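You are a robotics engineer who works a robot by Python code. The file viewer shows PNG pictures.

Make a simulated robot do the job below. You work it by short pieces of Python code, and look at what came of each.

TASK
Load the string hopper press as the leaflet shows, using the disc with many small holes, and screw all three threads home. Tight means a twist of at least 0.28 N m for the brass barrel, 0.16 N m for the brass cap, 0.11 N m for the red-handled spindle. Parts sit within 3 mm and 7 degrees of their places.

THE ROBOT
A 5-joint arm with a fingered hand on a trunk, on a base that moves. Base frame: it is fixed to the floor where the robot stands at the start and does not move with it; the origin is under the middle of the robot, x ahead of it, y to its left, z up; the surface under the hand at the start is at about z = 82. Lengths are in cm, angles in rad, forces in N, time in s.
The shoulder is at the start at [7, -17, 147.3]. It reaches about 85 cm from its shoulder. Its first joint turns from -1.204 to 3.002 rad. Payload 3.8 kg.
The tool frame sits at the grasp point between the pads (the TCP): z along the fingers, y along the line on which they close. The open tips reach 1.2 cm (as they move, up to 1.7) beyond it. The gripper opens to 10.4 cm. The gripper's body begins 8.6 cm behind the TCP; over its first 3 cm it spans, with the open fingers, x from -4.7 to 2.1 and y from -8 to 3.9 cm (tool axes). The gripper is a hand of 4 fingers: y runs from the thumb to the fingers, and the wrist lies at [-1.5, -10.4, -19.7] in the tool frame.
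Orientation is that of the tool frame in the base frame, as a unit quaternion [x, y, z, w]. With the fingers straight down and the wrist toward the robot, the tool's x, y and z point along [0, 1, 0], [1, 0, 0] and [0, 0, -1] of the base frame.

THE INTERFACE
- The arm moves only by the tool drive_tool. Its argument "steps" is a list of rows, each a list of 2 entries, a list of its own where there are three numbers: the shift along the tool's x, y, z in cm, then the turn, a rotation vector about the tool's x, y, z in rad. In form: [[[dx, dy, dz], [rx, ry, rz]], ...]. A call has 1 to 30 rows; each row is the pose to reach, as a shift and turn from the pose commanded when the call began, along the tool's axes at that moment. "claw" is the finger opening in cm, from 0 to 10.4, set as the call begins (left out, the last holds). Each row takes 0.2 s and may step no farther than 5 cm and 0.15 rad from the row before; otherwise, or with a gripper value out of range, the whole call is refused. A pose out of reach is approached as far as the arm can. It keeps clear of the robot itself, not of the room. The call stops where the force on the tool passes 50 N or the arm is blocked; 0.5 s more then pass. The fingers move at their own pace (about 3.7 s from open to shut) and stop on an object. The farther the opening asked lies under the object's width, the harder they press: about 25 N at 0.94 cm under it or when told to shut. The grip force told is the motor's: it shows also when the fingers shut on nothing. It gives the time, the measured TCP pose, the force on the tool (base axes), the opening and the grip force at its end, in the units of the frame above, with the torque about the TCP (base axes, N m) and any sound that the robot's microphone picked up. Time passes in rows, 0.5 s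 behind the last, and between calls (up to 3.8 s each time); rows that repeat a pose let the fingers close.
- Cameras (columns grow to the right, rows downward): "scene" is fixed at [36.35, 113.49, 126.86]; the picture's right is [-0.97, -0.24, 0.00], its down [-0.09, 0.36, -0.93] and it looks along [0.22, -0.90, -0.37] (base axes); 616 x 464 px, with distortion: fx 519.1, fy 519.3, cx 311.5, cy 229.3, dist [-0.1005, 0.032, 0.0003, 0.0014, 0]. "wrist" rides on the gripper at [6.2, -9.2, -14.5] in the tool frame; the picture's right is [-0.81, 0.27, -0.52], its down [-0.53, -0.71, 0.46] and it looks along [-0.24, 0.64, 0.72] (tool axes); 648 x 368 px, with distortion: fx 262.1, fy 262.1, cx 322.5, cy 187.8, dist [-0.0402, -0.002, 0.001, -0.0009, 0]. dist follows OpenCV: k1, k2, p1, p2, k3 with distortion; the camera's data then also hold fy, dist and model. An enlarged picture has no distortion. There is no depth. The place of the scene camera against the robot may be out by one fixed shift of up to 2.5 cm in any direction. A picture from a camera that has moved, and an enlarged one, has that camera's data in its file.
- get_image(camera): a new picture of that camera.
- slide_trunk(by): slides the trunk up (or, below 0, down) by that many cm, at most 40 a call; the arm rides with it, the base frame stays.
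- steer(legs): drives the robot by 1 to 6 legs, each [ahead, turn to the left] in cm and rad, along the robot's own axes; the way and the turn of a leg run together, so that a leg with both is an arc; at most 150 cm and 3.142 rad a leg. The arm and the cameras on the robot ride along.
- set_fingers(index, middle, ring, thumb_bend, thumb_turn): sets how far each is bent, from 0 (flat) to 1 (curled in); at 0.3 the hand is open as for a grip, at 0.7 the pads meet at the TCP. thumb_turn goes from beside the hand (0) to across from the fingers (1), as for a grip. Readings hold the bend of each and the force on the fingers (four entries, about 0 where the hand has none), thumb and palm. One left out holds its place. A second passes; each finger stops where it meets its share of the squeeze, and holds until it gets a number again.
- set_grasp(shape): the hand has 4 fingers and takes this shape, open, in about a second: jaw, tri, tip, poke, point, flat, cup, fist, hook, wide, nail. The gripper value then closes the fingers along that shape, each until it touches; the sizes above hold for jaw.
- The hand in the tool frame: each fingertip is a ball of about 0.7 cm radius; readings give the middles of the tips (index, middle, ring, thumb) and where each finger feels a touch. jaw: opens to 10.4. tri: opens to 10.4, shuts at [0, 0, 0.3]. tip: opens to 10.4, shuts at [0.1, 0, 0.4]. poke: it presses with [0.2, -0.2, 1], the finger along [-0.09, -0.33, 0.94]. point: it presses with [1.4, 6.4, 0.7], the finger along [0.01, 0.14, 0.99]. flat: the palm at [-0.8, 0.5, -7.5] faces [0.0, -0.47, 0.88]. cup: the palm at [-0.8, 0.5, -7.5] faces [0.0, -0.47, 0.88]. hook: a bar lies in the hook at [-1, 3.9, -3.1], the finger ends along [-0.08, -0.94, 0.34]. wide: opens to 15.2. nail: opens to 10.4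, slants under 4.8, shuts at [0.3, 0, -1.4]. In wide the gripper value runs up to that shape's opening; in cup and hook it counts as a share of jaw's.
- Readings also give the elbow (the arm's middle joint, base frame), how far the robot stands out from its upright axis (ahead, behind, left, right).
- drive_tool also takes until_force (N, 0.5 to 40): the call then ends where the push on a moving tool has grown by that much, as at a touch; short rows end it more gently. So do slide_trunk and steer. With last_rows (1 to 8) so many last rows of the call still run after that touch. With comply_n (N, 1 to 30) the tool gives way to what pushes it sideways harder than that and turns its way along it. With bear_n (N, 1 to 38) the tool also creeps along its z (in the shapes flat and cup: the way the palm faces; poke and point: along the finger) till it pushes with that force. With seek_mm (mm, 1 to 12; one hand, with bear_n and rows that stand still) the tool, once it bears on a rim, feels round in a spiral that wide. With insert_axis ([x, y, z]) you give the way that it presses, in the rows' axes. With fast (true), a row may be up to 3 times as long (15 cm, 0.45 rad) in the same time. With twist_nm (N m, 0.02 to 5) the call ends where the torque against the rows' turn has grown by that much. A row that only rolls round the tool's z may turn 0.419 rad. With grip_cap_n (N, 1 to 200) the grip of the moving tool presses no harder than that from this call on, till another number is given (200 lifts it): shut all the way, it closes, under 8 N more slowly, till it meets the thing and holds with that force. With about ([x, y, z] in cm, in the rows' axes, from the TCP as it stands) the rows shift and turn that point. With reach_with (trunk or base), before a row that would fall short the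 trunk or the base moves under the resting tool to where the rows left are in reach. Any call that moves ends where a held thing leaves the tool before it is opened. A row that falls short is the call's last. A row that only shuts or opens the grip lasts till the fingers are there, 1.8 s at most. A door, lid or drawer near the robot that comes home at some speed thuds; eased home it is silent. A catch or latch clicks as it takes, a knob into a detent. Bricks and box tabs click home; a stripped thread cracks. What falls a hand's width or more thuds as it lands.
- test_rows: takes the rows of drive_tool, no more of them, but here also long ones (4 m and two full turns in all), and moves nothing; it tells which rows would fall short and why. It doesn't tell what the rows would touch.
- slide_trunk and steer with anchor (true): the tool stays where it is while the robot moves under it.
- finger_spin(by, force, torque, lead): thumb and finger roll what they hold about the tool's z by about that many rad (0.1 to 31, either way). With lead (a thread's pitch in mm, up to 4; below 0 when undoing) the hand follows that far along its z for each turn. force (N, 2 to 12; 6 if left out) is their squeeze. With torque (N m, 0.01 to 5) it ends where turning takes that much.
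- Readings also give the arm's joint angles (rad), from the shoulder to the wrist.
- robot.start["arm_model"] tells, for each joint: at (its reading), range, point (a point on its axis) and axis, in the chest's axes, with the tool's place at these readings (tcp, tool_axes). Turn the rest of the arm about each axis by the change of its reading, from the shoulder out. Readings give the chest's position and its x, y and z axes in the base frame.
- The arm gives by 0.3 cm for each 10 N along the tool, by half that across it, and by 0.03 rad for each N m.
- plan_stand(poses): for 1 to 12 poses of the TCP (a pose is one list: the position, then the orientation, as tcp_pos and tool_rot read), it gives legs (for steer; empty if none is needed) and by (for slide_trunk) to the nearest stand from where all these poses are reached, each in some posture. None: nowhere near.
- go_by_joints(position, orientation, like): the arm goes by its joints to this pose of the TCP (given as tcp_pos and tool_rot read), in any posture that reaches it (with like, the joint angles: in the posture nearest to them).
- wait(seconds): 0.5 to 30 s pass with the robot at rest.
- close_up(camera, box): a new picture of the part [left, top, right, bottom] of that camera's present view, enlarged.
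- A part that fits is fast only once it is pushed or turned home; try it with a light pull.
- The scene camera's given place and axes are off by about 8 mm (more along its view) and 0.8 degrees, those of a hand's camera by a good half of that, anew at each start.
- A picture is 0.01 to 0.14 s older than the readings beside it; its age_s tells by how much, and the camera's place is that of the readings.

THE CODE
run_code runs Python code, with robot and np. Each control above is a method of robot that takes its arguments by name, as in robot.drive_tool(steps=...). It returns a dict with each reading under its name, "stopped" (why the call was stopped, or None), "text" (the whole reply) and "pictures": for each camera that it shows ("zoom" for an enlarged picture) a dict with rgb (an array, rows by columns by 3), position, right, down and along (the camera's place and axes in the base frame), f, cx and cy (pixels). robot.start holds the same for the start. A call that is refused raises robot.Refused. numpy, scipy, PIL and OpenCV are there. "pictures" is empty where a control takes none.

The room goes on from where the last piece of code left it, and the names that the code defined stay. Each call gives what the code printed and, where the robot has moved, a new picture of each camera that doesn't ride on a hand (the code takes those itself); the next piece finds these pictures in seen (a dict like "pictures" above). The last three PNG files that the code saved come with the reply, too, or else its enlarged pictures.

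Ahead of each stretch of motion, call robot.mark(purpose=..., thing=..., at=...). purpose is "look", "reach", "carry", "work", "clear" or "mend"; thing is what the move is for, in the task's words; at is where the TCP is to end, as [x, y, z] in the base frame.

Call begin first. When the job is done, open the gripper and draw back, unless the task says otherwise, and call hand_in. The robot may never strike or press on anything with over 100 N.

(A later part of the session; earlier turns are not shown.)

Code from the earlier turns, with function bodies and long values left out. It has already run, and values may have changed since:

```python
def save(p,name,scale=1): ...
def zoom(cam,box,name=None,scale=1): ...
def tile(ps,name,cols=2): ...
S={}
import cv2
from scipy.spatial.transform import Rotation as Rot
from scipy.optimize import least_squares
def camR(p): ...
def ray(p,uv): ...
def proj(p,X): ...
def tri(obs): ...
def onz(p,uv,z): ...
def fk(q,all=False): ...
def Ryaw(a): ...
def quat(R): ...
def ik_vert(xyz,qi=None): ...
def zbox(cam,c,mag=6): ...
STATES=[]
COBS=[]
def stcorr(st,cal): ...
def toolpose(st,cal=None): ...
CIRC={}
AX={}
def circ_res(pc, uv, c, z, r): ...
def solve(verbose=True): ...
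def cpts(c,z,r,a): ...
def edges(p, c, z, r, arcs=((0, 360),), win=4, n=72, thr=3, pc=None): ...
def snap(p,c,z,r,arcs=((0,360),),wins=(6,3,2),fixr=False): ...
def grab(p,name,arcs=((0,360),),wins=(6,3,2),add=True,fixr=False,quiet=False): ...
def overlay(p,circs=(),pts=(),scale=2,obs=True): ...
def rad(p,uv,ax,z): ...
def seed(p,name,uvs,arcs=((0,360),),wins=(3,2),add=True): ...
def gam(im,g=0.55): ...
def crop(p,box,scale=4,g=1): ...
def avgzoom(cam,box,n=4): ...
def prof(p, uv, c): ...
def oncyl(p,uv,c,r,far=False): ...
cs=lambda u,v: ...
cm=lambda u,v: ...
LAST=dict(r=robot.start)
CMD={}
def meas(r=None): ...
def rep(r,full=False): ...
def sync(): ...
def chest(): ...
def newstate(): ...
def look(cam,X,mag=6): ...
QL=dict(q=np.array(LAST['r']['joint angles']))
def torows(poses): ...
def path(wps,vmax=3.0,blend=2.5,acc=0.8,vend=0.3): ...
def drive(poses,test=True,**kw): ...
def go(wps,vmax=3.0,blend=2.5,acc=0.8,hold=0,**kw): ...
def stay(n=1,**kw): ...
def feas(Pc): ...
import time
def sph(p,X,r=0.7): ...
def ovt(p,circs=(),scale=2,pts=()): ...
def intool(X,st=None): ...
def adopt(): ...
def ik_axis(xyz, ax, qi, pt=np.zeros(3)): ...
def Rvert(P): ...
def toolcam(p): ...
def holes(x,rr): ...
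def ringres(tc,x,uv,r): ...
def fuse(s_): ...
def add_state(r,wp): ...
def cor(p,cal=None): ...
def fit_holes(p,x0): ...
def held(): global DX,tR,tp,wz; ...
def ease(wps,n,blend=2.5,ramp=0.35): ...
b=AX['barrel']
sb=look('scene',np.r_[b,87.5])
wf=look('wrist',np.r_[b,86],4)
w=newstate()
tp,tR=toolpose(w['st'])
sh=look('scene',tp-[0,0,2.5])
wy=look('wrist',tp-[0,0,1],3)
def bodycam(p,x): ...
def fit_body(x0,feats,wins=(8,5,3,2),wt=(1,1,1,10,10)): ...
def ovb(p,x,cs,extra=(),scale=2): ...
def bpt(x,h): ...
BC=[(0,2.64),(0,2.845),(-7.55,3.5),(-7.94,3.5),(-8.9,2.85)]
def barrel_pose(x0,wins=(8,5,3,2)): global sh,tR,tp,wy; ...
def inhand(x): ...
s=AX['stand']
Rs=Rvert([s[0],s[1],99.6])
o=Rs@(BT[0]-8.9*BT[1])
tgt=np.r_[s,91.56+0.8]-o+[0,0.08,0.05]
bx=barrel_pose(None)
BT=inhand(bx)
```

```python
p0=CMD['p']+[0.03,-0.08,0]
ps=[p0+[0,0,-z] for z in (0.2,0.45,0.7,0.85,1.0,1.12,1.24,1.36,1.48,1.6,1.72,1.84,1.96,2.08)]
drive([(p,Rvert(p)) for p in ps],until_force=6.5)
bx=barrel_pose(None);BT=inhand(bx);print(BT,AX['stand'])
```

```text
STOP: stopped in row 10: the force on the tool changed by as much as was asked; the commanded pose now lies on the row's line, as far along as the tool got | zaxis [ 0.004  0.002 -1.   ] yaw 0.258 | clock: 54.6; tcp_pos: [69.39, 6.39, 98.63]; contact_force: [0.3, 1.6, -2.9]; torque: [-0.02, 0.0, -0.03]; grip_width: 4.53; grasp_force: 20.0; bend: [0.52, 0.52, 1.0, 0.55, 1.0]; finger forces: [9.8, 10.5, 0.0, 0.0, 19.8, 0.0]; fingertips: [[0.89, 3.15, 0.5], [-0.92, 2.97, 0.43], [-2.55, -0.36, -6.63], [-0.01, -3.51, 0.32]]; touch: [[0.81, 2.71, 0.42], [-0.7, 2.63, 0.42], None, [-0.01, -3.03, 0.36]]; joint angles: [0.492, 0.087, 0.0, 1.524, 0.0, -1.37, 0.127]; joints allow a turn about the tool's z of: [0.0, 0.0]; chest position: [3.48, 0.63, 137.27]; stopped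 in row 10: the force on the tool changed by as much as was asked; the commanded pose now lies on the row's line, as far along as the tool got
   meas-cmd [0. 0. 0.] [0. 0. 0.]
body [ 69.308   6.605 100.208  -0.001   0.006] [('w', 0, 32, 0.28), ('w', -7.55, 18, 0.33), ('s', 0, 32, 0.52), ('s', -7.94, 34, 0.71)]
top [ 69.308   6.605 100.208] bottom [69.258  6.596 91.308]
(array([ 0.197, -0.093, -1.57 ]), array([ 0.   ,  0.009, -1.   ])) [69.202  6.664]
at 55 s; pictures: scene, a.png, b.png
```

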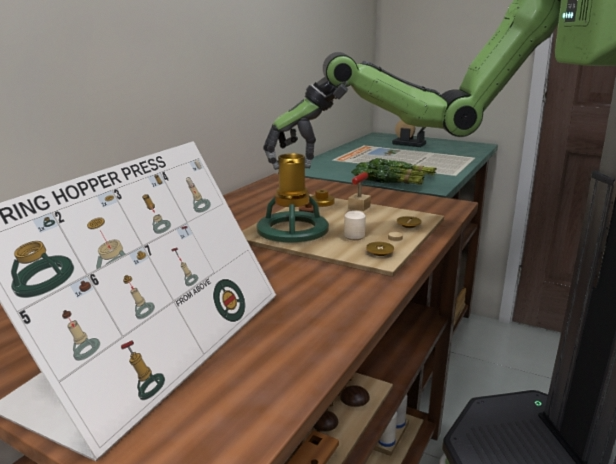

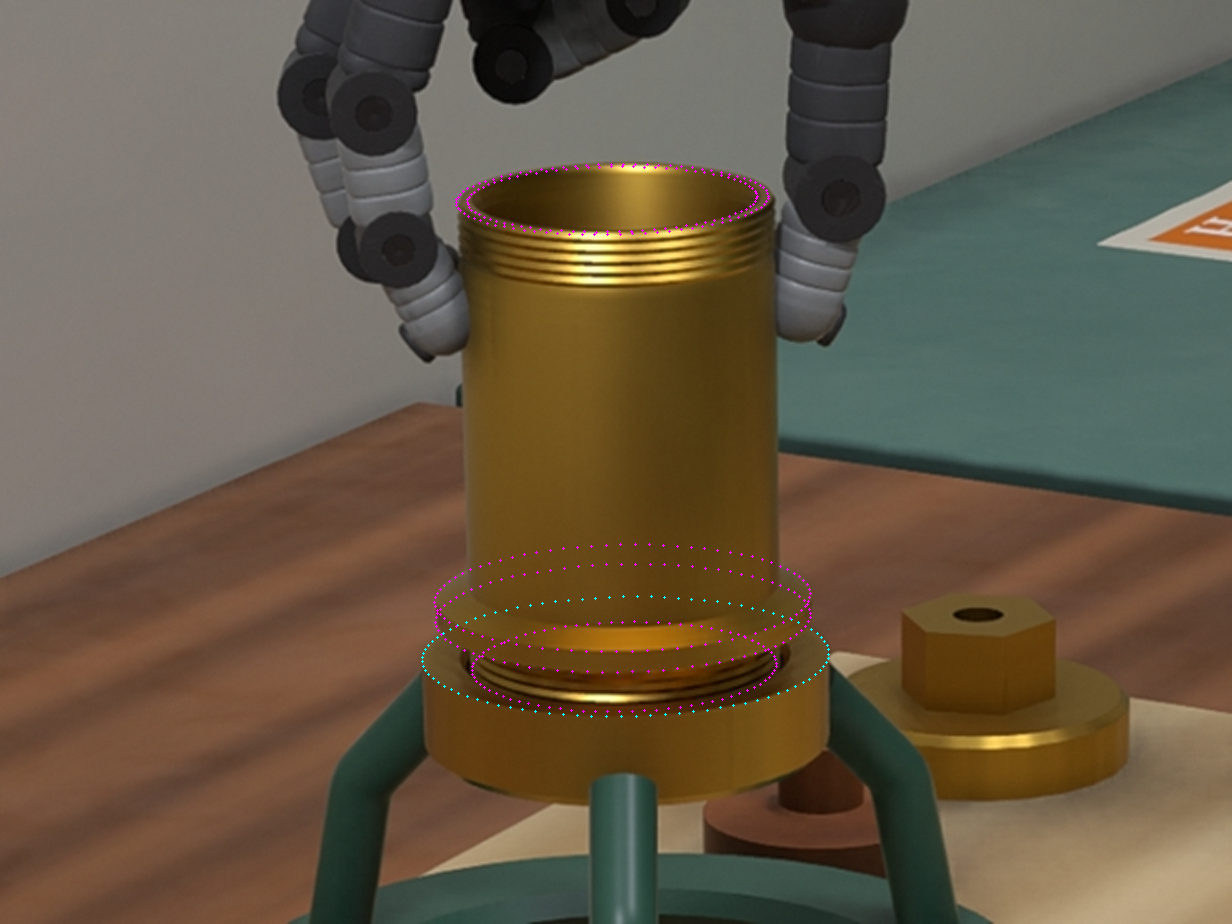

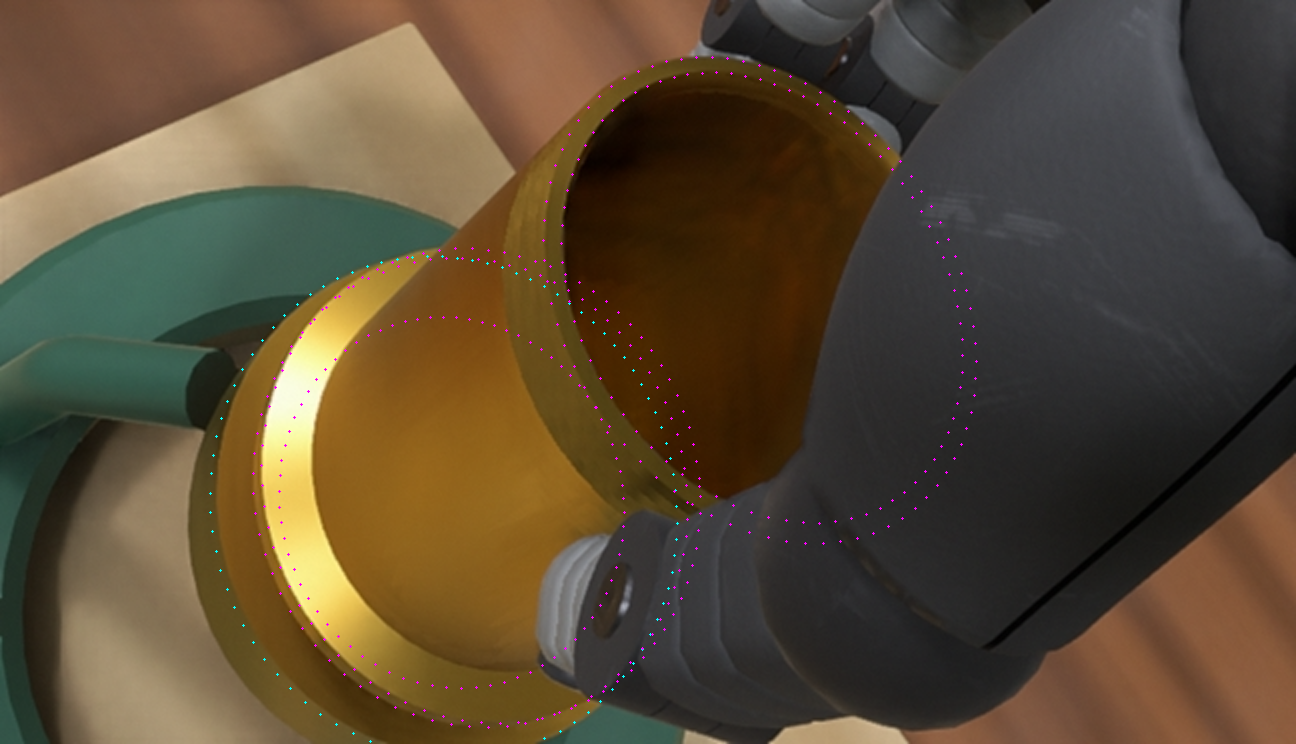

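```python
s=AX['stand']
robot.mark(purpose='reach',thing='brass barrel',at=[round(s[0],1),round(s[1],1),99.4])
stay(1,claw=7.5)
go([[s[0],s[1]-0.08,102.0]],vmax=1.3,claw=9)
sh=look('scene',np.r_[s,95.5])
def barrel_scene(x0,name='a.png'):
    sh=look('scene',np.r_[AX['stand'],95.5])
    x=fit_body(x0,[(sh,0,2.845,((100,260),)),(sh,-7.94,3.5,((-85,85),))],(4,3,2),wt=(1,100,1,100,10))
    save(ovb(sh,x,BC[1:4],['stand_o']),name);return x
bx=barrel_scene(np.r_[s,100.2,0,0])
```

```text
STOP: None | zaxis [ 0.004  0.002 -1.   ] yaw 0.257 | clock: 56.4; tcp_pos: [69.4, 6.46, 98.51]; contact_force: [-0.5, 0.6, 0.5]; mean force: [0.02, 0.53, -0.27]; torque: [0.0, 0.0, -0.01]; grip_width: 7.59; grasp_force: 0.0; bend: [0.41, 0.41, 0.95, 0.41, 0.99]; finger forces: [0.1, 0.0, 0.0, 0.0, 0.0, 0.0]; fingertips: [[0.95, 4.5, 0.39], [-0.9, 4.53, 0.37], [-2.55, -0.64, -5.55], [0.02, -4.55, 0.34]]; joint angles: [0.489, 0.087, 0.0, 1.52, 0.0, -1.367, 0.127]; joints allow a turn about the tool's z of: [0.0, 0.0]; chest position: [3.38, 0.63, 137.27]
   meas-cmd [ 0.01  0.07 -0.12] [ 0.     0.    -0.002]
STOP: None | zaxis [-0.004 -0.002 -1.   ] yaw 0.257 | clock: 57.6; tcp_pos: [69.16, 6.55, 101.98]; contact_force: [0.4, -0.1, 0.6]; torque: [0.01, 0.0, -0.05]; grip_width: 8.89; grasp_force: 0.1; bend: [0.36, 0.36, 0.95, 0.36, 0.98]; finger forces: [0.1, 0.0, 0.0, 0.0, 0.1, 0.0]; fingertips: [[0.85, 5.19, 0.47], [-0.82, 5.18, 0.36], [-2.55, -0.64, -5.55], [0.04, -5.27, 0.3]]; joint angles: [0.536, 0.086, 0.0, 1.578, 0.0, -1.477, 0.124]; joints allow a turn about the tool's z of: [0.0, 0.0]; chest position: [3.39, 0.63, 137.27]
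   meas-cmd [-0.042 -0.034 -0.02 ] [-0.002  0.004  0.002]
body [ 69.235   6.665 100.216  -0.008   0.002] [('s', 0, 31, 0.48), ('s', -7.94, 33, 0.25)]
at 58 s; pictures: scene, a.png
```

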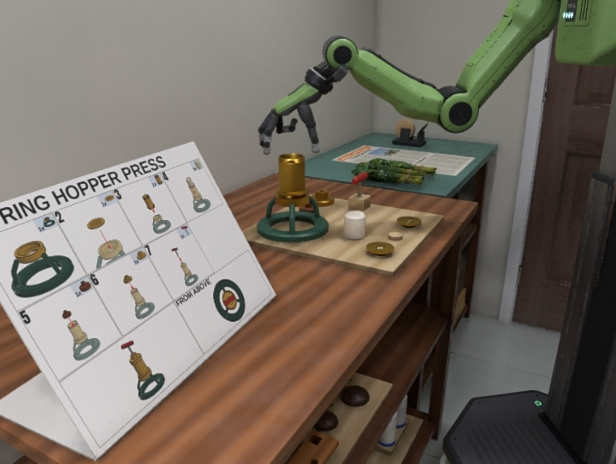

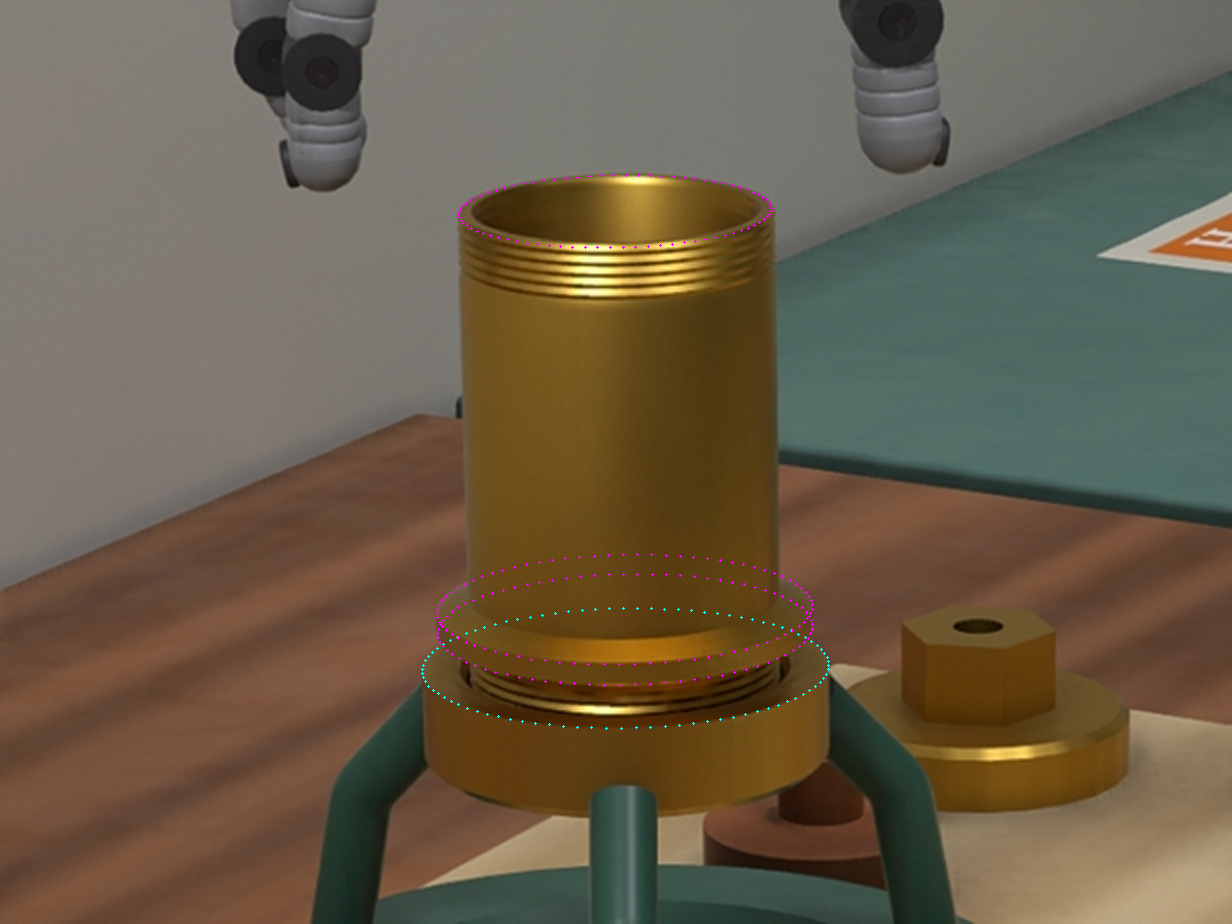

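```python
rep(robot.set_grasp(shape='tip'))
go([[s[0]+0.03,s[1]-0.12,99.3]],vmax=1.0,claw=7.0)
w=newstate();tp,tR=toolpose(w['st']);wy=look('wrist',np.r_[s,98],2.8)
uv,c,r_,fr=snap(wy,s,100.21,2.64,((-150,10),),(6,3,2),True);print('barrel in tool',intool(np.r_[c,100.21]),fr)
save(ovt(look('scene',np.r_[s,98])),'b.png')
robot.mark(purpose='work',thing='brass barrel',at=[round(s[0],1),round(s[1],1),98.7])
r=rep(robot.finger_spin(by=1.5,force=8,lead=2,torque=0.33),True);sync()
bx=barrel_scene(bx)
```

```text
STOP: None | zaxis [-0.004 -0.002 -1.   ] yaw 0.257 | clock: 58.5; tcp_pos: [69.15, 6.55, 101.96]; contact_force: [0.1, -0.4, 0.5]; torque: [0.03, -0.03, -0.01]; grip_width: 9.87; grasp_force: 0.0; bend: [0.3, 0.92, 0.95, 0.34, 0.98]; finger forces: [0.0, 0.0, 0.0, 0.0, 0.0, 0.1]; fingertips: [[0.1, 5.92, 0.21], [-0.85, -0.4, -4.63], [-2.55, -0.64, -5.55], [0.07, -5.89, 0.21]]; joint angles: [0.534, 0.086, 0.0, 1.578, 0.0, -1.477, 0.124]; chest position: [3.38, 0.63, 137.27]
STOP: None | zaxis [-0.006 -0.001 -1.   ] yaw 0.257 | clock: 59.8; tcp_pos: [69.19, 6.52, 99.2]; contact_force: [-0.3, 0.9, -0.9]; torque: [0.0, -0.02, -0.02]; grip_width: 6.44; grasp_force: 0.1; bend: [0.45, 0.93, 0.96, 0.45, 1.0]; finger forces: [0.0, 0.1, 0.0, 0.0, 0.1, 0.0]; fingertips: [[-0.01, 3.8, 0.41], [-0.94, -0.38, -4.75], [-2.47, -0.68, -5.64], [-0.04, -3.94, 0.33]]; joint angles: [0.501, 0.086, 0.0, 1.531, 0.0, -1.396, 0.126]; joints allow a turn about the tool's z of: [0.0, 0.0]; chest position: [3.39, 0.62, 137.27]
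   meas-cmd [-0.042 -0.024 -0.1  ] [-0.001  0.006 -0.001]
barrel in tool [ 0.089  0.035 -0.982] 1.0
clock: 71.0
tcp_pos: [69.17, 6.47, 99.15]
tool_rot: [0.611, 0.792, -0.002, -0.001]
contact_force: [0.3, -1.0, -0.7]
mean force: [0.58, 0.24, 0.19]
torque: [-0.01, 0.0, 0.01]
grip_width: 6.69
grasp_force: 0.0
shape: tip
bend: [0.47, 0.95, 0.98, 0.42, 1.0]
finger forces: [0.0, 0.0, 0.0, 0.0, 0.0, 0.1]
fingertips: [[0.56, 3.67, 0.45], [-0.87, -0.47, -5.12], [-2.5, -0.52, -5.84], [-0.62, -3.78, 0.51]]
joint angles: [0.499, 0.086, 0.0, 1.531, 0.0, -1.395, 0.127]
elbow: [35.15, -7.71, 109.16]
trunk travel left (down, up): [-82.5, 11.5]
robot x, y, heading: [3.5, 0.54, 0.397]
stands out: [68.7, 27.2, 30.9, 30.9]
chest position: [3.38, 0.63, 137.27]
chest axes: [[0.9211, 0.3892, -0.0001], [-0.3892, 0.9211, 0.0001], [0.0001, -0.0001, 1.0]]
fingers rolled: 1.501
strokes: 4
body [ 69.222   6.665 100.163  -0.003   0.002] [('s', 0, 32, 0.26), ('s', -7.94, 34, 0.16)]
at 71 s; pictures: scene, b.png, a.png
```

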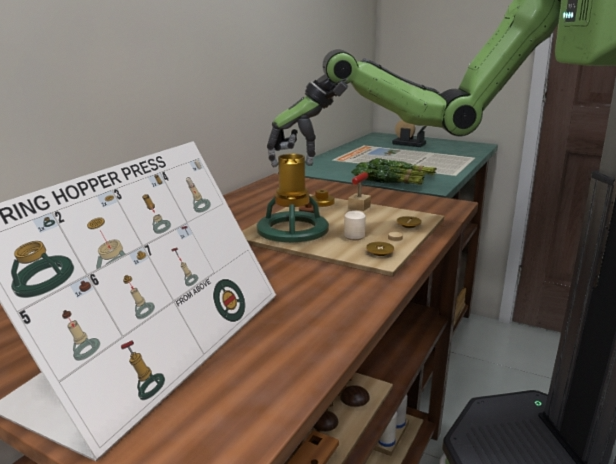

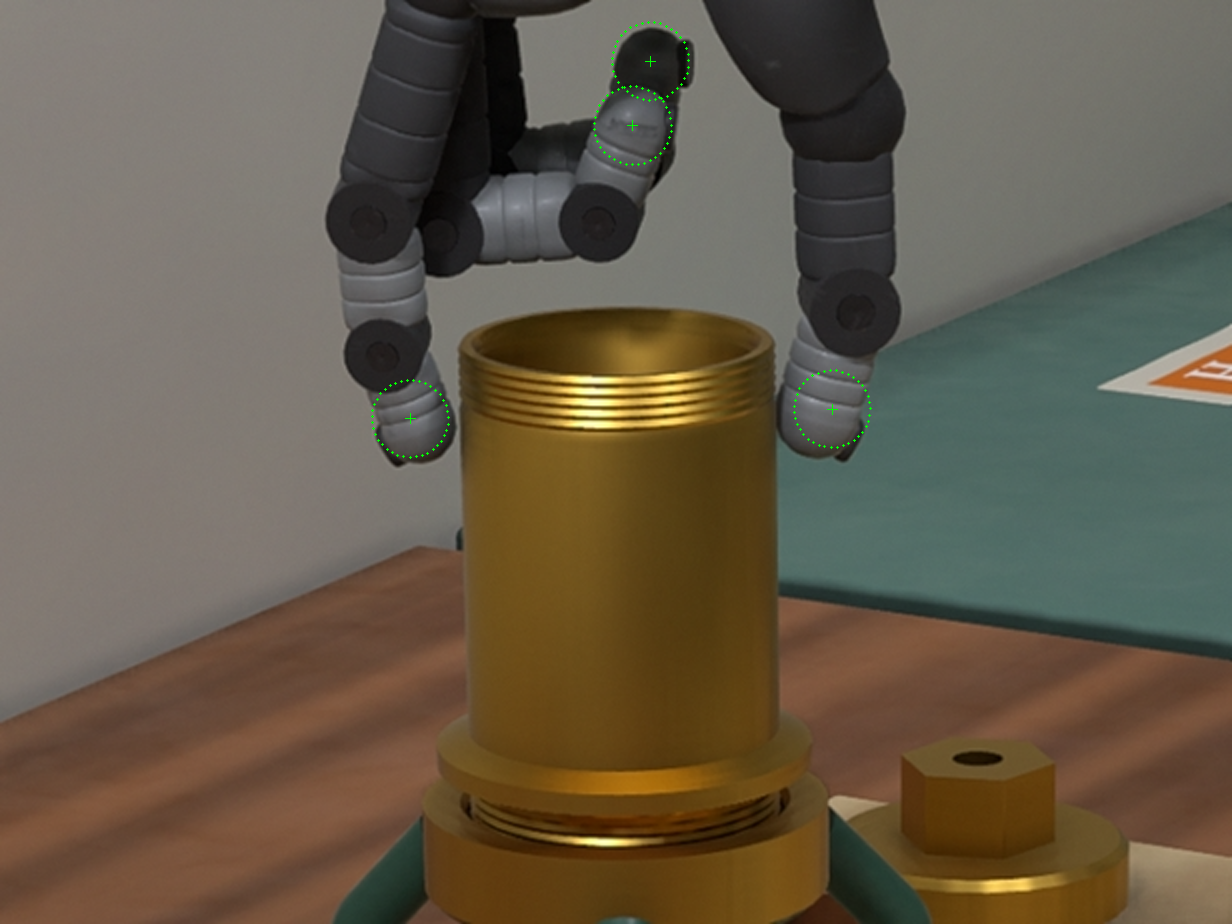

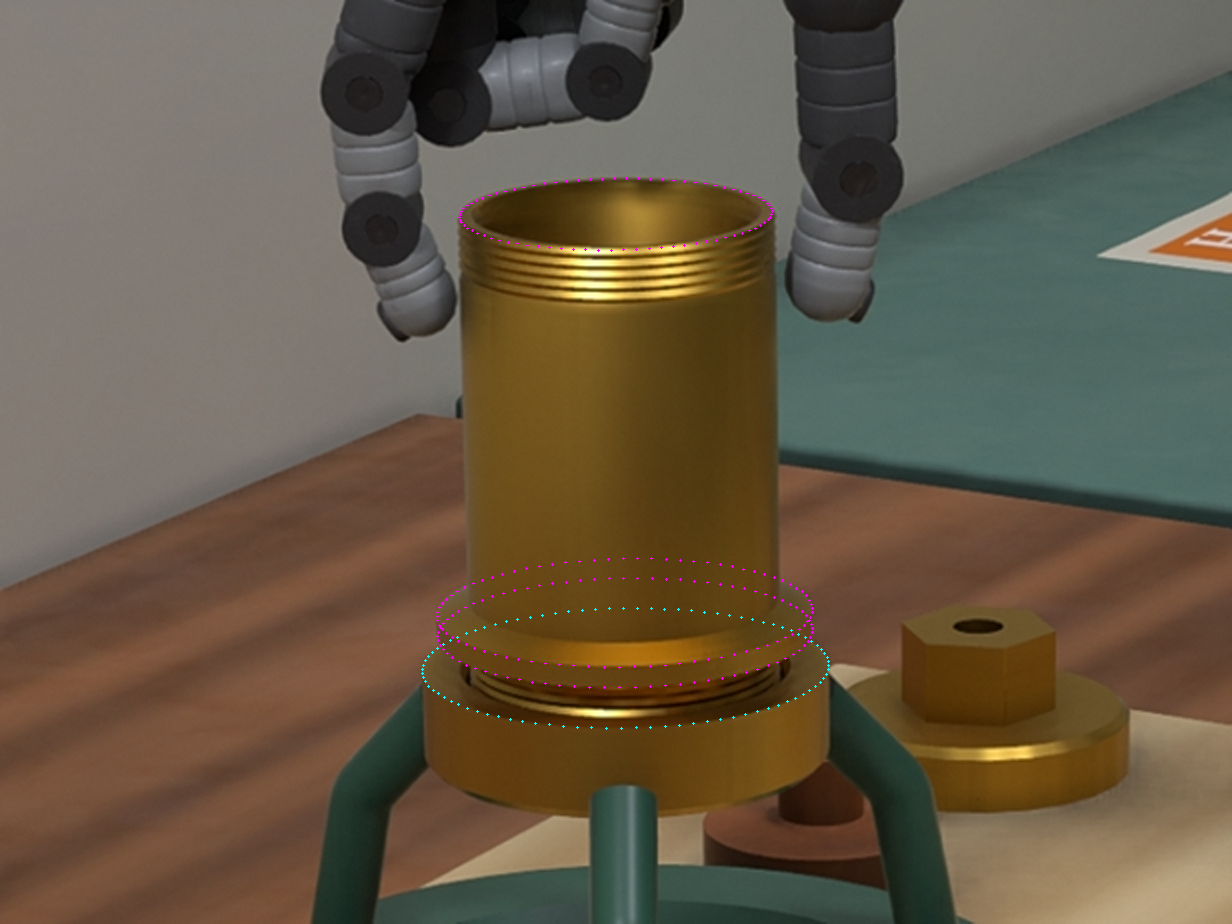

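```python
t0=time.time()
r=rep(robot.finger_spin(by=11,force=8,lead=2,torque=0.36));sync();print(time.time()-t0)
bx=barrel_scene(bx-[0,0,0.2*r['fingers rolled']/6.283,0,0])
```

```text
STOP: None | zaxis [-0.004 -0.002 -1.   ] yaw 0.257 | clock: 111.1; tcp_pos: [69.17, 6.45, 98.77]; contact_force: [0.5, -0.4, 0.5]; mean force: [-0.25, -0.1, 0.21]; torque: [-0.01, 0.0, 0.0]; grip_width: 7.11; grasp_force: 0.1; bend: [0.47, 0.95, 0.97, 0.41, 1.0]; finger forces: [0.0, 0.1, 0.0, 0.0, 0.1, 0.1]; fingertips: [[0.68, 3.7, 0.55], [-0.87, -0.47, -5.12], [-2.48, -0.74, -5.79], [-0.71, -3.68, 0.42]]; joint angles: [0.496, 0.086, 0.0, 1.524, 0.0, -1.384, 0.127]; chest position: [3.38, 0.63, 137.27]; fingers rolled: 10.996; strokes: 19
38.975043296813965
body [69.221  6.665 99.696 -0.003  0.004] [('s', 0, 32, 0.23), ('s', -7.94, 34, 0.12)]
at 111 s; pictures: scene, a.png
```

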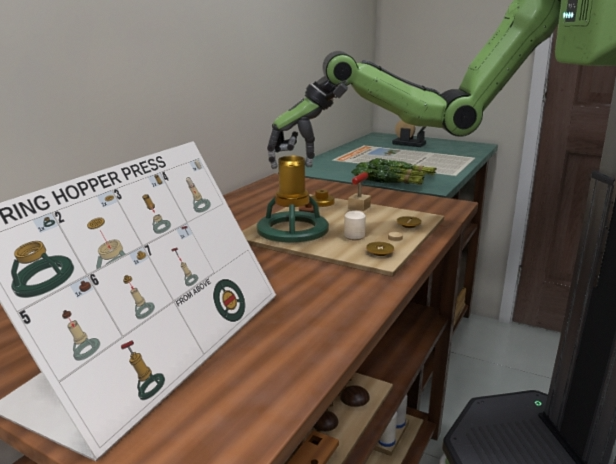

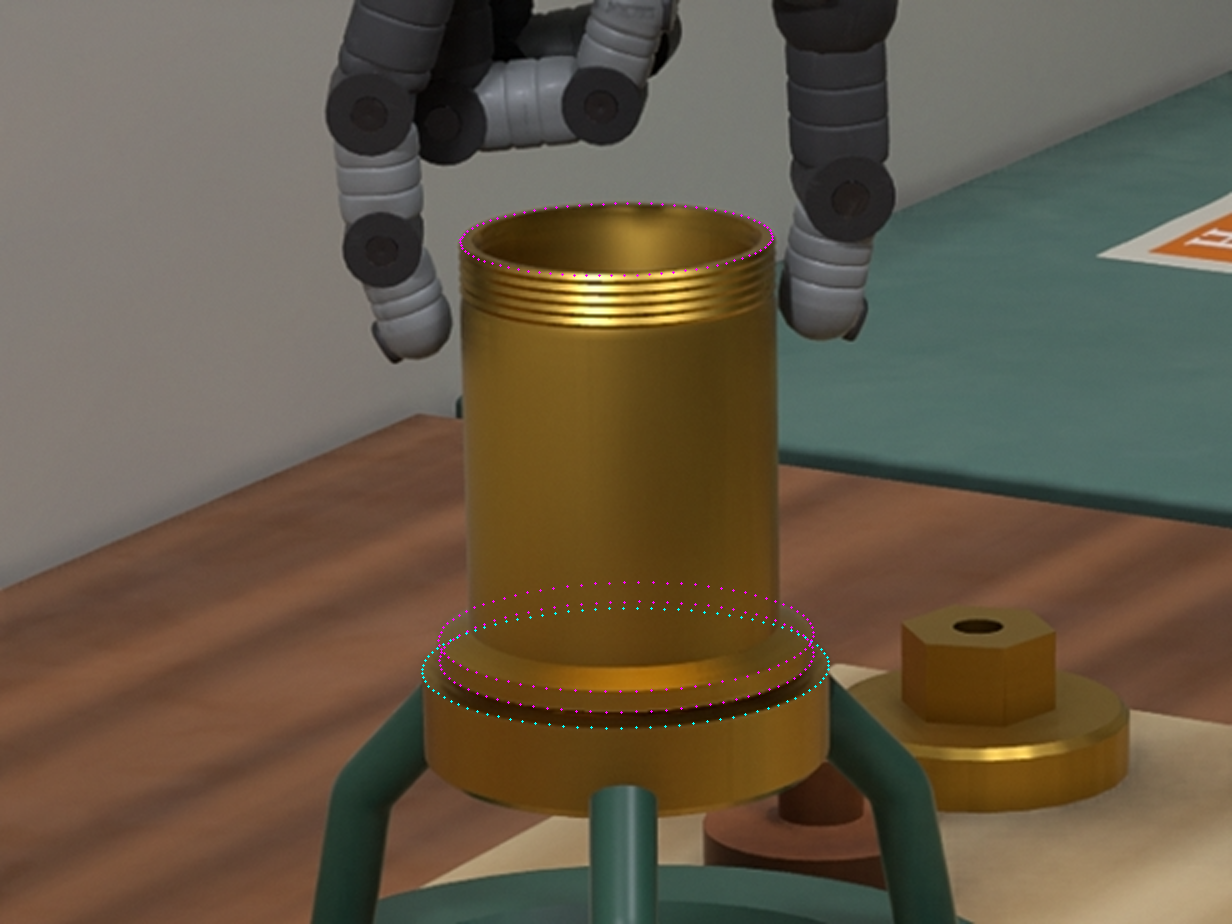

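```python
def stand_pic(): 
    p=zoom('scene',[245,175,345,250]);p['cam']='scene';p['st']=len(STATES)-1;return p
def shift(a,b,box,m=45):
    ga,gb=[cv2.cvtColor(i['rgb'],cv2.COLOR_RGB2GRAY).astype(np.float32) for i in(a,b)]
    T=ga[box[1]:box[3],box[0]:box[2]];R=cv2.matchTemplate(gb[box[1]-10:box[3]+10,box[0]-m:box[2]+m],T,cv2.TM_CCOEFF_NORMED);_,v,_,l=cv2.minMaxLoc(R);return (l[0]-m,l[1]-10,round(v,2))
def stand_check():
    p=stand_pic();leg=shift(S['stand'],p,(268,300,316,368));ring=shift(S['stand'],p,(60,290,130,390));print('leg',leg,'ring',ring);return leg,ring
for k,by in enumerate([1.2]+[0.55]*8):
    r=rep(robot.finger_spin(by=by,force=12,lead=2.7,torque=0.36));sync()
    z0=bx[2];bx=barrel_scene(bx);leg,ring=stand_check()
    if r['stopped'] or abs(leg[0])>2 or r['fingers rolled']<by-0.1 or z0-bx[2]<0.012: print(r['text']);break
```

```text
STOP: None | zaxis [-0.004 -0.002 -1.   ] yaw 0.257 | clock: 120.3; tcp_pos: [69.18, 6.48, 98.75]; contact_force: [-0.1, 1.0, 0.4]; mean force: [0.59, -0.15, 0.11]; torque: [0.02, 0.02, 0.02]; grip_width: 7.11; grasp_force: 0.0; bend: [0.48, 0.96, 0.97, 0.37, 1.0]; finger forces: [0.1, 0.0, 0.0, 0.1, 0.1, 0.1]; fingertips: [[0.83, 3.61, 0.42], [-0.87, -0.26, -5.11], [-2.46, -0.64, -5.9], [-0.99, -3.72, 0.34]]; joint angles: [0.496, 0.086, 0.0, 1.522, 0.0, -1.384, 0.127]; chest position: [3.38, 0.64, 137.27]; fingers rolled: 1.257; strokes: 3
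body [69.218  6.665 99.645 -0.004  0.003] [('s', 0, 32, 0.24), ('s', -7.94, 32, 0.13)]
leg (0, 0, 0.97) ring (0, 0, 0.97)
STOP: None | zaxis [-0.006 -0.001 -1.   ] yaw 0.258 | clock: 127.7; tcp_pos: [69.17, 6.49, 98.75]; contact_force: [0.5, -0.7, 0.0]; mean force: [0.62, -0.34, 0.11]; torque: [0.0, -0.01, -0.02]; grip_width: 7.36; grasp_force: 0.0; bend: [0.47, 0.95, 0.97, 0.36, 1.0]; finger forces: [0.1, 0.1, 0.0, 0.0, 0.0, 0.0]; fingertips: [[1.05, 3.57, 0.41], [-0.87, -0.26, -5.11], [-2.46, -0.64, -5.9], [-1.04, -3.73, 0.43]]; joint angles: [0.496, 0.086, 0.0, 1.522, 0.0, -1.384, 0.127]; chest position: [3.38, 0.63, 137.27]; fingers rolled: 0.593; strokes: 2
body [69.218  6.665 99.621 -0.005  0.002] [('s', 0, 32, 0.21), ('s', -7.94, 33, 0.12)]
leg (0, 0, 0.97) ring (0, 0, 0.97)
STOP: the twist at the wrist rose to the torque asked for | zaxis [-0.006 -0.001 -1.   ] yaw 0.257 | clock: 137.2; tcp_pos: [69.2, 6.47, 98.81]; contact_force: [-0.1, 0.5, 0.4]; mean force: [0.04, -0.47, 0.04]; torque: [0.01, 0.02, -0.04]; grip_width: 6.52; grasp_force: 0.1; bend: [0.48, 0.96, 0.98, 0.43, 1.0]; finger forces: [0.0, 0.0, 0.0, 0.0, 0.0, 0.1]; fingertips: [[0.89, 3.58, 0.46], [-0.87, -0.26, -5.11], [-2.49, -0.64, -5.99], [-0.87, -3.67, 0.33]]; joint angles: [0.496, 0.086, 0.0, 1.522, 0.0, -1.382, 0.127]; chest position: [3.38, 0.63, 137.27]; fingers rolled: 0.471; strokes: 3
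body [69.211  6.665 99.615 -0.005  0.001] [('s', 0, 32, 0.23), ('s', -7.94, 33, 0.11)]
leg (0, 0, 0.97) ring (0, 0, 0.97)
clock: 137.2
tcp_pos: [69.2, 6.47, 98.81]
tool_rot: [0.611, 0.792, -0.002, -0.002]
contact_force: [-0.1, 0.5, 0.4]
mean force: [0.04, -0.47, 0.04]
torque: [0.01, 0.02, -0.04]
grip_width: 6.52
grasp_force: 0.1
shape: tip
bend: [0.48, 0.96, 0.98, 0.43, 1.0]
finger forces: [0.0, 0.0, 0.0, 0.0, 0.0, 0.1]
fingertips: [[0.89, 3.58, 0.46], [-0.87, -0.26, -5.11], [-2.49, -0.64, -5.99], [-0.87, -3.67, 0.33]]
joint angles: [0.496, 0.086, 0.0, 1.522, 0.0, -1.382, 0.127]
elbow: [34.59, -7.59, 108.93]
trunk travel left (down, up): [-82.5, 11.5]
robot x, y, heading: [3.5, 0.54, 0.397]
stands out: [68.7, 27.2, 30.9, 30.9]
chest position: [3.38, 0.63, 137.27]
chest axes: [[0.921, 0.3895, 0.0], [-0.3895, 0.921, 0.0001], [0.0001, -0.0001, 1.0]]
fingers rolled: 0.471
strokes: 3
stopped: the twist at the wrist rose to the torque asked for
at 137 s; pictures: scene, a.png
```

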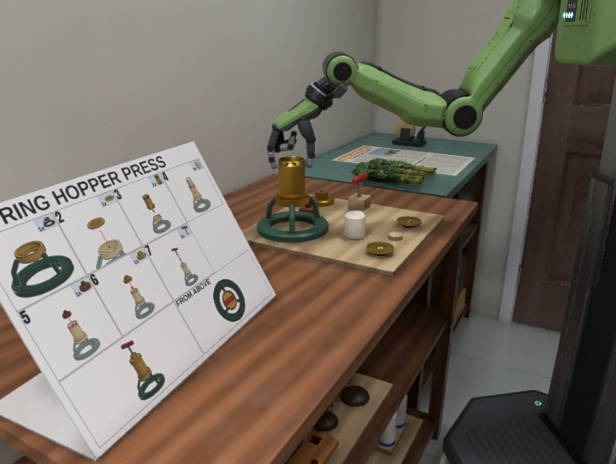

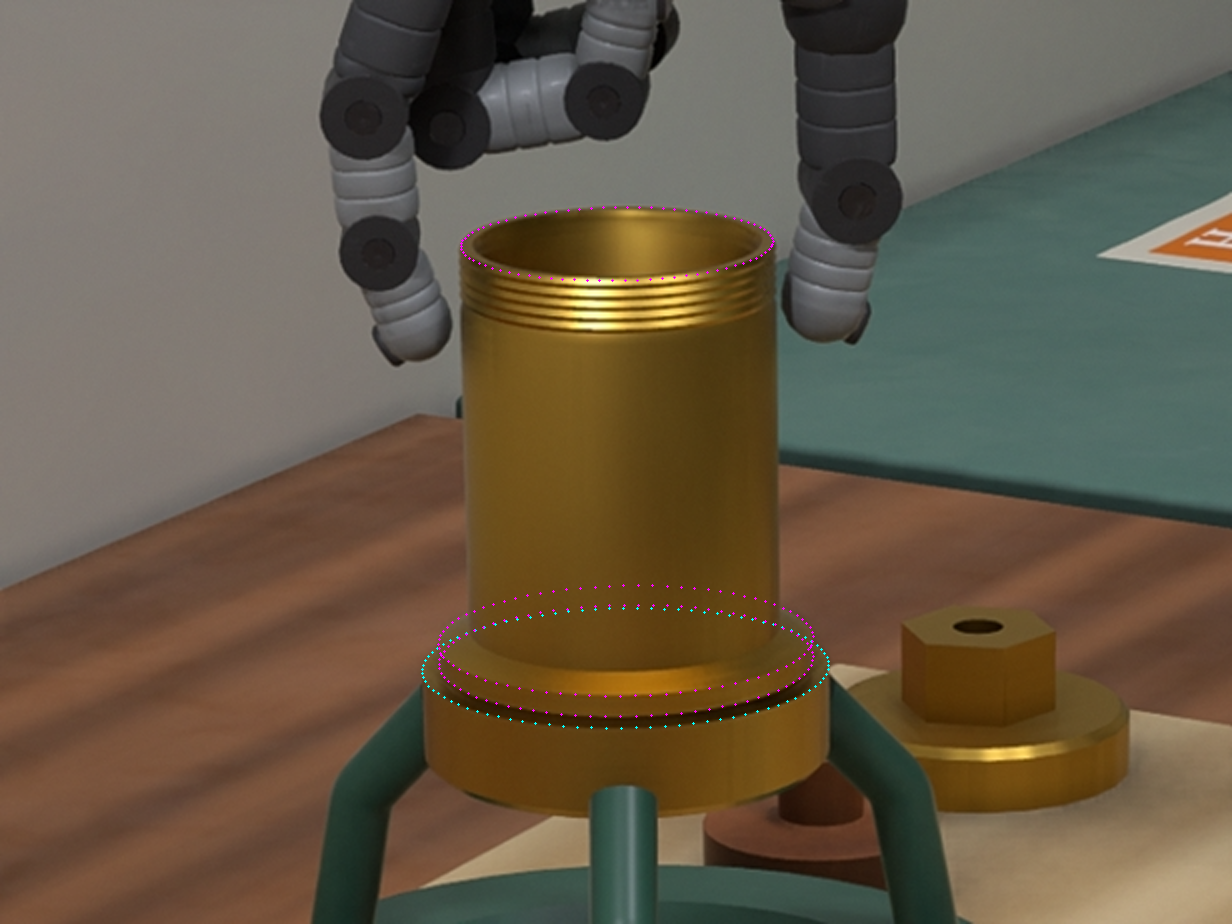

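```python
ZB=bx[2];d=AX['dough']
robot.mark(purpose='clear',thing='brass barrel',at=[68.5,6.5,102.3])
drive(ease([[69.2,6.5,101.5],[66,6.7,102.5]],7,blend=1.2),claw=8.5)
robot.mark(purpose='reach',thing='dough',at=[round(d[0],1),round(d[1],1),87.9])
rep(robot.set_grasp(shape='tri'))
go([[d[0]+0.5,d[1],102.5],[d[0]+0.1,d[1]+0.1,90.2]],claw=6.6,blend=4.5,vmax=3,acc=0.6)
w=newstate();tp,tR=toolpose(w['st']);wy=look('wrist',np.r_[d,87],3.5);sh=look('scene',np.r_[d,88])
uv,c,r_,fr=snap(wy,d,88.53,1.9,((-100,40),),(8,4,2),True);print('dough in tool',intool(np.r_[c,88.53]),fr)
save(ovt(sh,['dough',(d,88.1,2.28),(d,83.55,2.28)]),'a.png');save(ovt(wy,['dough',(d,88.1,2.28),(d,83.55,2.28)]),'b.png')
```

```text
STOP: None | zaxis [-0.002  0.004 -1.   ] yaw 0.288 | clock: 139.5; tcp_pos: [65.93, 6.87, 102.4]; contact_force: [0.0, -0.1, -0.4]; torque: [-0.02, 0.03, 0.01]; grip_width: 8.62; grasp_force: 0.1; bend: [0.37, 0.93, 0.95, 0.37, 0.98]; finger forces: [0.0, 0.1, 0.0, 0.1, 0.0, 0.0]; fingertips: [[0.05, 4.93, 0.43], [-0.82, -0.39, -4.68], [-2.56, -0.77, -5.61], [0.01, -5.0, 0.31]]; joint angles: [0.463, 0.065, 0.0, 1.721, 0.0, -1.543, 0.103]; joints allow a turn about the tool's z of: [0.0, 0.0]; chest position: [3.38, 0.63, 137.27]
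   meas-cmd [-0.07  0.17 -0.1 ] [ 0.004  0.002 -0.001]
STOP: None | zaxis [-0.002  0.004 -1.   ] yaw 0.288 | clock: 140.4; tcp_pos: [65.94, 6.88, 102.39]; contact_force: [-0.3, 0.3, 0.6]; torque: [0.04, -0.01, 0.04]; grip_width: 9.5; grasp_force: 0.0; bend: [0.3, 0.35, 0.95, 0.33, 0.97]; finger forces: [0.0, 0.1, 0.0, 0.0, 0.0, 0.1]; fingertips: [[0.84, 5.74, 0.37], [-0.9, 5.28, 0.35], [-2.56, -0.77, -5.61], [-0.03, -5.9, 0.19]]; joint angles: [0.463, 0.065, 0.0, 1.721, 0.0, -1.541, 0.103]; chest position: [3.39, 0.63, 137.27]
STOP: None | zaxis [ 0.002  0.003 -1.   ] yaw 0.468 | clock: 144.1; tcp_pos: [54.95, 7.94, 90.05]; contact_force: [-0.1, 0.0, 0.8]; torque: [0.03, 0.01, 0.0]; grip_width: 6.59; grasp_force: 0.0; bend: [0.44, 0.45, 0.95, 0.45, 0.99]; finger forces: [0.0, 0.0, 0.0, 0.0, 0.0, 0.0]; fingertips: [[0.81, 4.01, 0.44], [-0.86, 3.99, 0.44], [-2.56, -0.77, -5.61], [0.03, -4.03, 0.35]]; joint angles: [0.065, -0.051, 0.0, 1.827, 0.0, -1.244, -0.082]; joints allow a turn about the tool's z of: [0.0, 0.0]; chest position: [3.37, 0.62, 137.27]
   meas-cmd [ 0.085  0.095 -0.15 ] [ 0.003 -0.002  0.004]
dough in tool [-0.135 -0.213  1.514] 1.0
at 144 s; pictures: scene, a.png, b.png
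```

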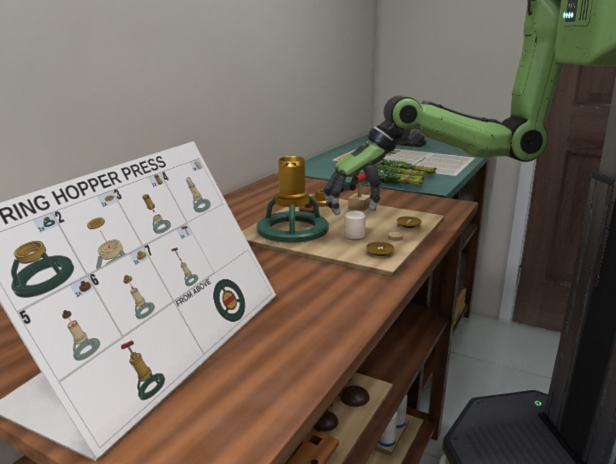

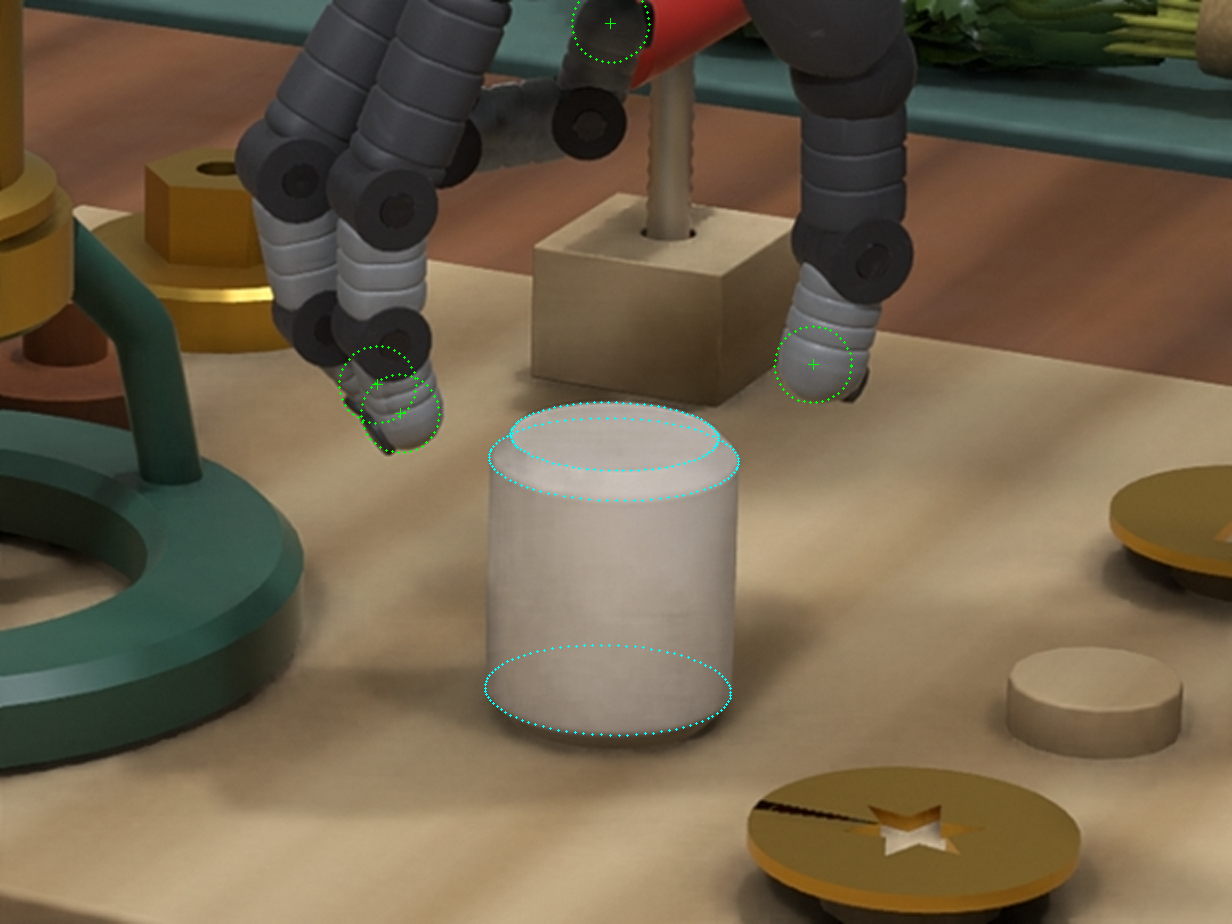

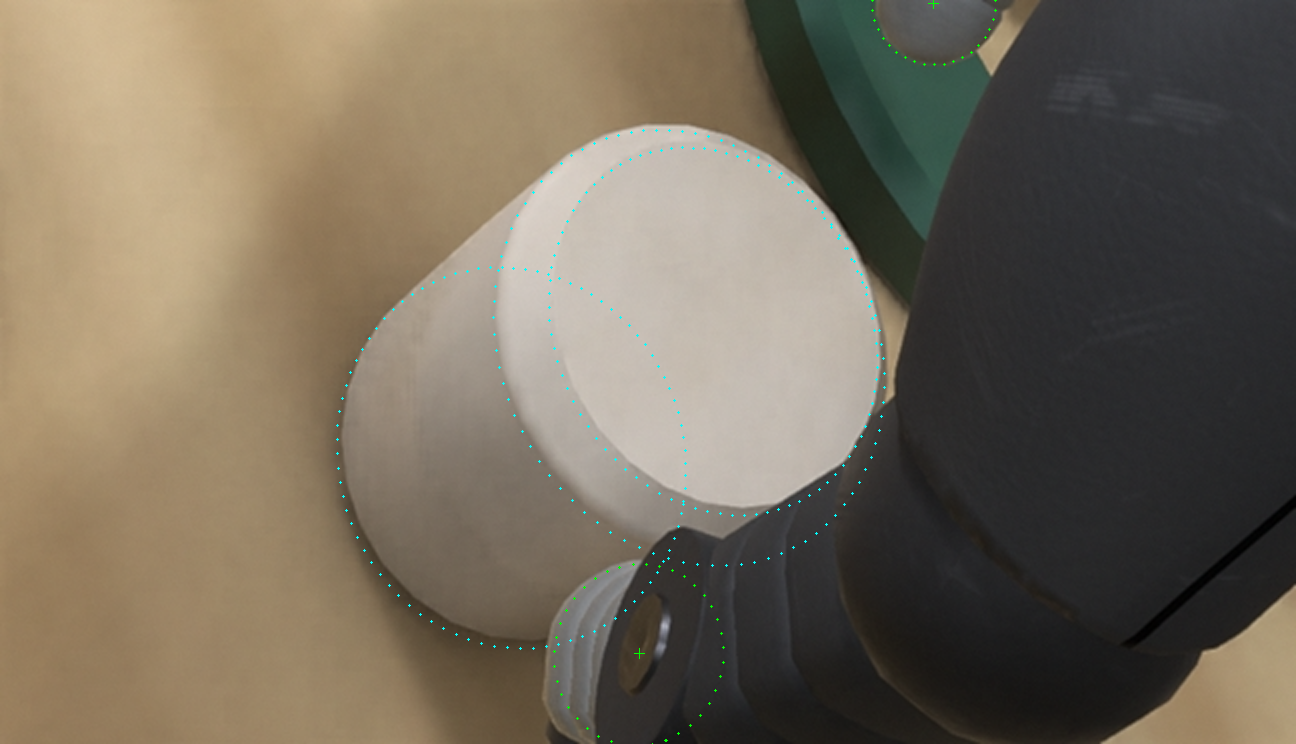

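```python
go([CMD['p']+tR@np.array([-0.13,-0.1,2.25])],vmax=1.0)
stay(4,claw=3.0,grip_cap_n=8)
DC=[(0,1.9),(-0.43,2.28),(-4.98,2.28)]
def start_pose(): return np.r_[tp+tR@BT[0],Rot.align_vectors([tR@BT[1]],[[0,0,1]])[0].as_rotvec()[:2]]
def dough_pose(wins=(10,6,3,2)):
    global sh,wy,tp,tR
    w=newstate();tp,tR=toolpose(w['st']);x0=start_pose()
    sh=look('scene',x0[:3]-[0,0,3]);wy=look('wrist',x0[:3]-[0,0,3],3)
    x=fit_body(x0,[(wy,0,1.9,((-60,30),)),(wy,-4.98,2.28,((-70,20),)),(wy,-0.43,2.28,((-160,-95),)),(sh,0,1.9,((120,240),)),(sh,-4.98,2.28,((-90,90),))],wins)
    ex=[(AX['stand'],ZB,2.64),(AX['stand'],ZB,2.845)]
    save(ovb(sh,x,DC,ex),'a.png');save(ovb(wy,x,DC,ex),'b.png');print('top',bpt(x,0),'bottom',bpt(x,-5.33));return x
BT=(np.array([0,-0.1,-0.8]),np.array([0,0,-1.]))
robot.mark(purpose='carry',thing='dough',at=[69.2,6.7,101.0])
drive(ease([CMD['p']+[0,0,3.0]],7))
dx=dough_pose();BT=inhand(dx);print(BT)
```

```text
STOP: None | zaxis [ 0.001  0.002 -1.   ] yaw 0.461 | clock: 145.2; tcp_pos: [54.9, 7.83, 87.81]; contact_force: [0.2, -0.2, 0.4]; torque: [0.0, 0.01, -0.01]; grip_width: 6.59; grasp_force: 0.0; bend: [0.44, 0.45, 0.95, 0.45, 0.99]; finger forces: [0.0, 0.1, 0.0, 0.1, 0.0, 0.1]; fingertips: [[0.81, 4.01, 0.44], [-0.86, 3.99, 0.44], [-2.56, -0.77, -5.61], [0.03, -4.03, 0.35]]; joint angles: [0.052, -0.045, 0.0, 1.763, 0.0, -1.169, -0.072]; joints allow a turn about the tool's z of: [0.0, 0.0]; chest position: [3.38, 0.63, 137.27]
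   meas-cmd [ 0.058  0.14  -0.139] [ 0.002 -0.001  0.003]
STOP: None | zaxis [ 0.001  0.002 -1.   ] yaw 0.461 | clock: 146.9; tcp_pos: [54.91, 7.82, 87.82]; contact_force: [0.1, -1.1, 0.6]; mean force: [-0.05, 0.18, 0.13]; torque: [0.02, -0.02, 0.02]; grip_width: 3.95; grasp_force: 7.9; bend: [0.55, 0.56, 1.0, 0.54, 1.0]; finger forces: [3.8, 4.0, 0.0, 0.0, 7.5, 0.0]; fingertips: [[0.9, 2.6, 0.44], [-0.89, 2.52, 0.45], [-2.48, -0.64, -6.39], [0.01, -2.88, 0.38]]; touch: [[0.68, 2.1, 0.38], [-0.71, 1.98, 0.45], None, [0.03, -2.38, 0.32]]; joint angles: [0.052, -0.045, 0.0, 1.763, 0.0, -1.168, -0.072]; joints allow a turn about the tool's z of: [0.0, 0.0]; chest position: [3.39, 0.63, 137.27]
   meas-cmd [ 0.068  0.13  -0.129] [ 0.002 -0.001  0.003]
STOP: None | zaxis [ 0.     0.004 -1.   ] yaw 0.463 | clock: 148.5; tcp_pos: [55.02, 7.86, 90.82]; contact_force: [-0.3, 0.4, -1.6]; torque: [0.03, -0.02, 0.02]; grip_width: 4.01; grasp_force: 7.7; bend: [0.55, 0.56, 1.0, 0.54, 1.0]; finger forces: [4.1, 3.6, 0.0, 0.1, 7.5, 0.0]; fingertips: [[0.9, 2.6, 0.44], [-0.89, 2.52, 0.45], [-2.52, -0.49, -6.6], [0.01, -2.88, 0.38]]; touch: [[0.73, 2.04, 0.37], [-0.75, 1.98, 0.35], None, [0.13, -2.31, 0.22]]; joint angles: [0.07, -0.047, 0.0, 1.848, 0.0, -1.271, -0.072]; joints allow a turn about the tool's z of: [0.0, 0.0]; chest position: [3.39, 0.63, 137.27]
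   meas-cmd [ 0.178  0.17  -0.129] [ 0.004 -0.     0.001]
body [54.966  7.909 91.519 -0.002  0.002] [('w', 0, 16, 0.12), ('w', -4.98, 18, 0.3), ('w', -0.43, 13, 0.26), ('s', 0, 24, 0.36), ('s', -4.98, 31, 0.43)]
top [54.966  7.909 91.519] bottom [54.953  7.896 86.189]
(array([ 0.055, -0.049, -0.726]), array([ 0.005,  0.006, -1.   ]))
at 149 s; pictures: scene, a.png, b.png
```

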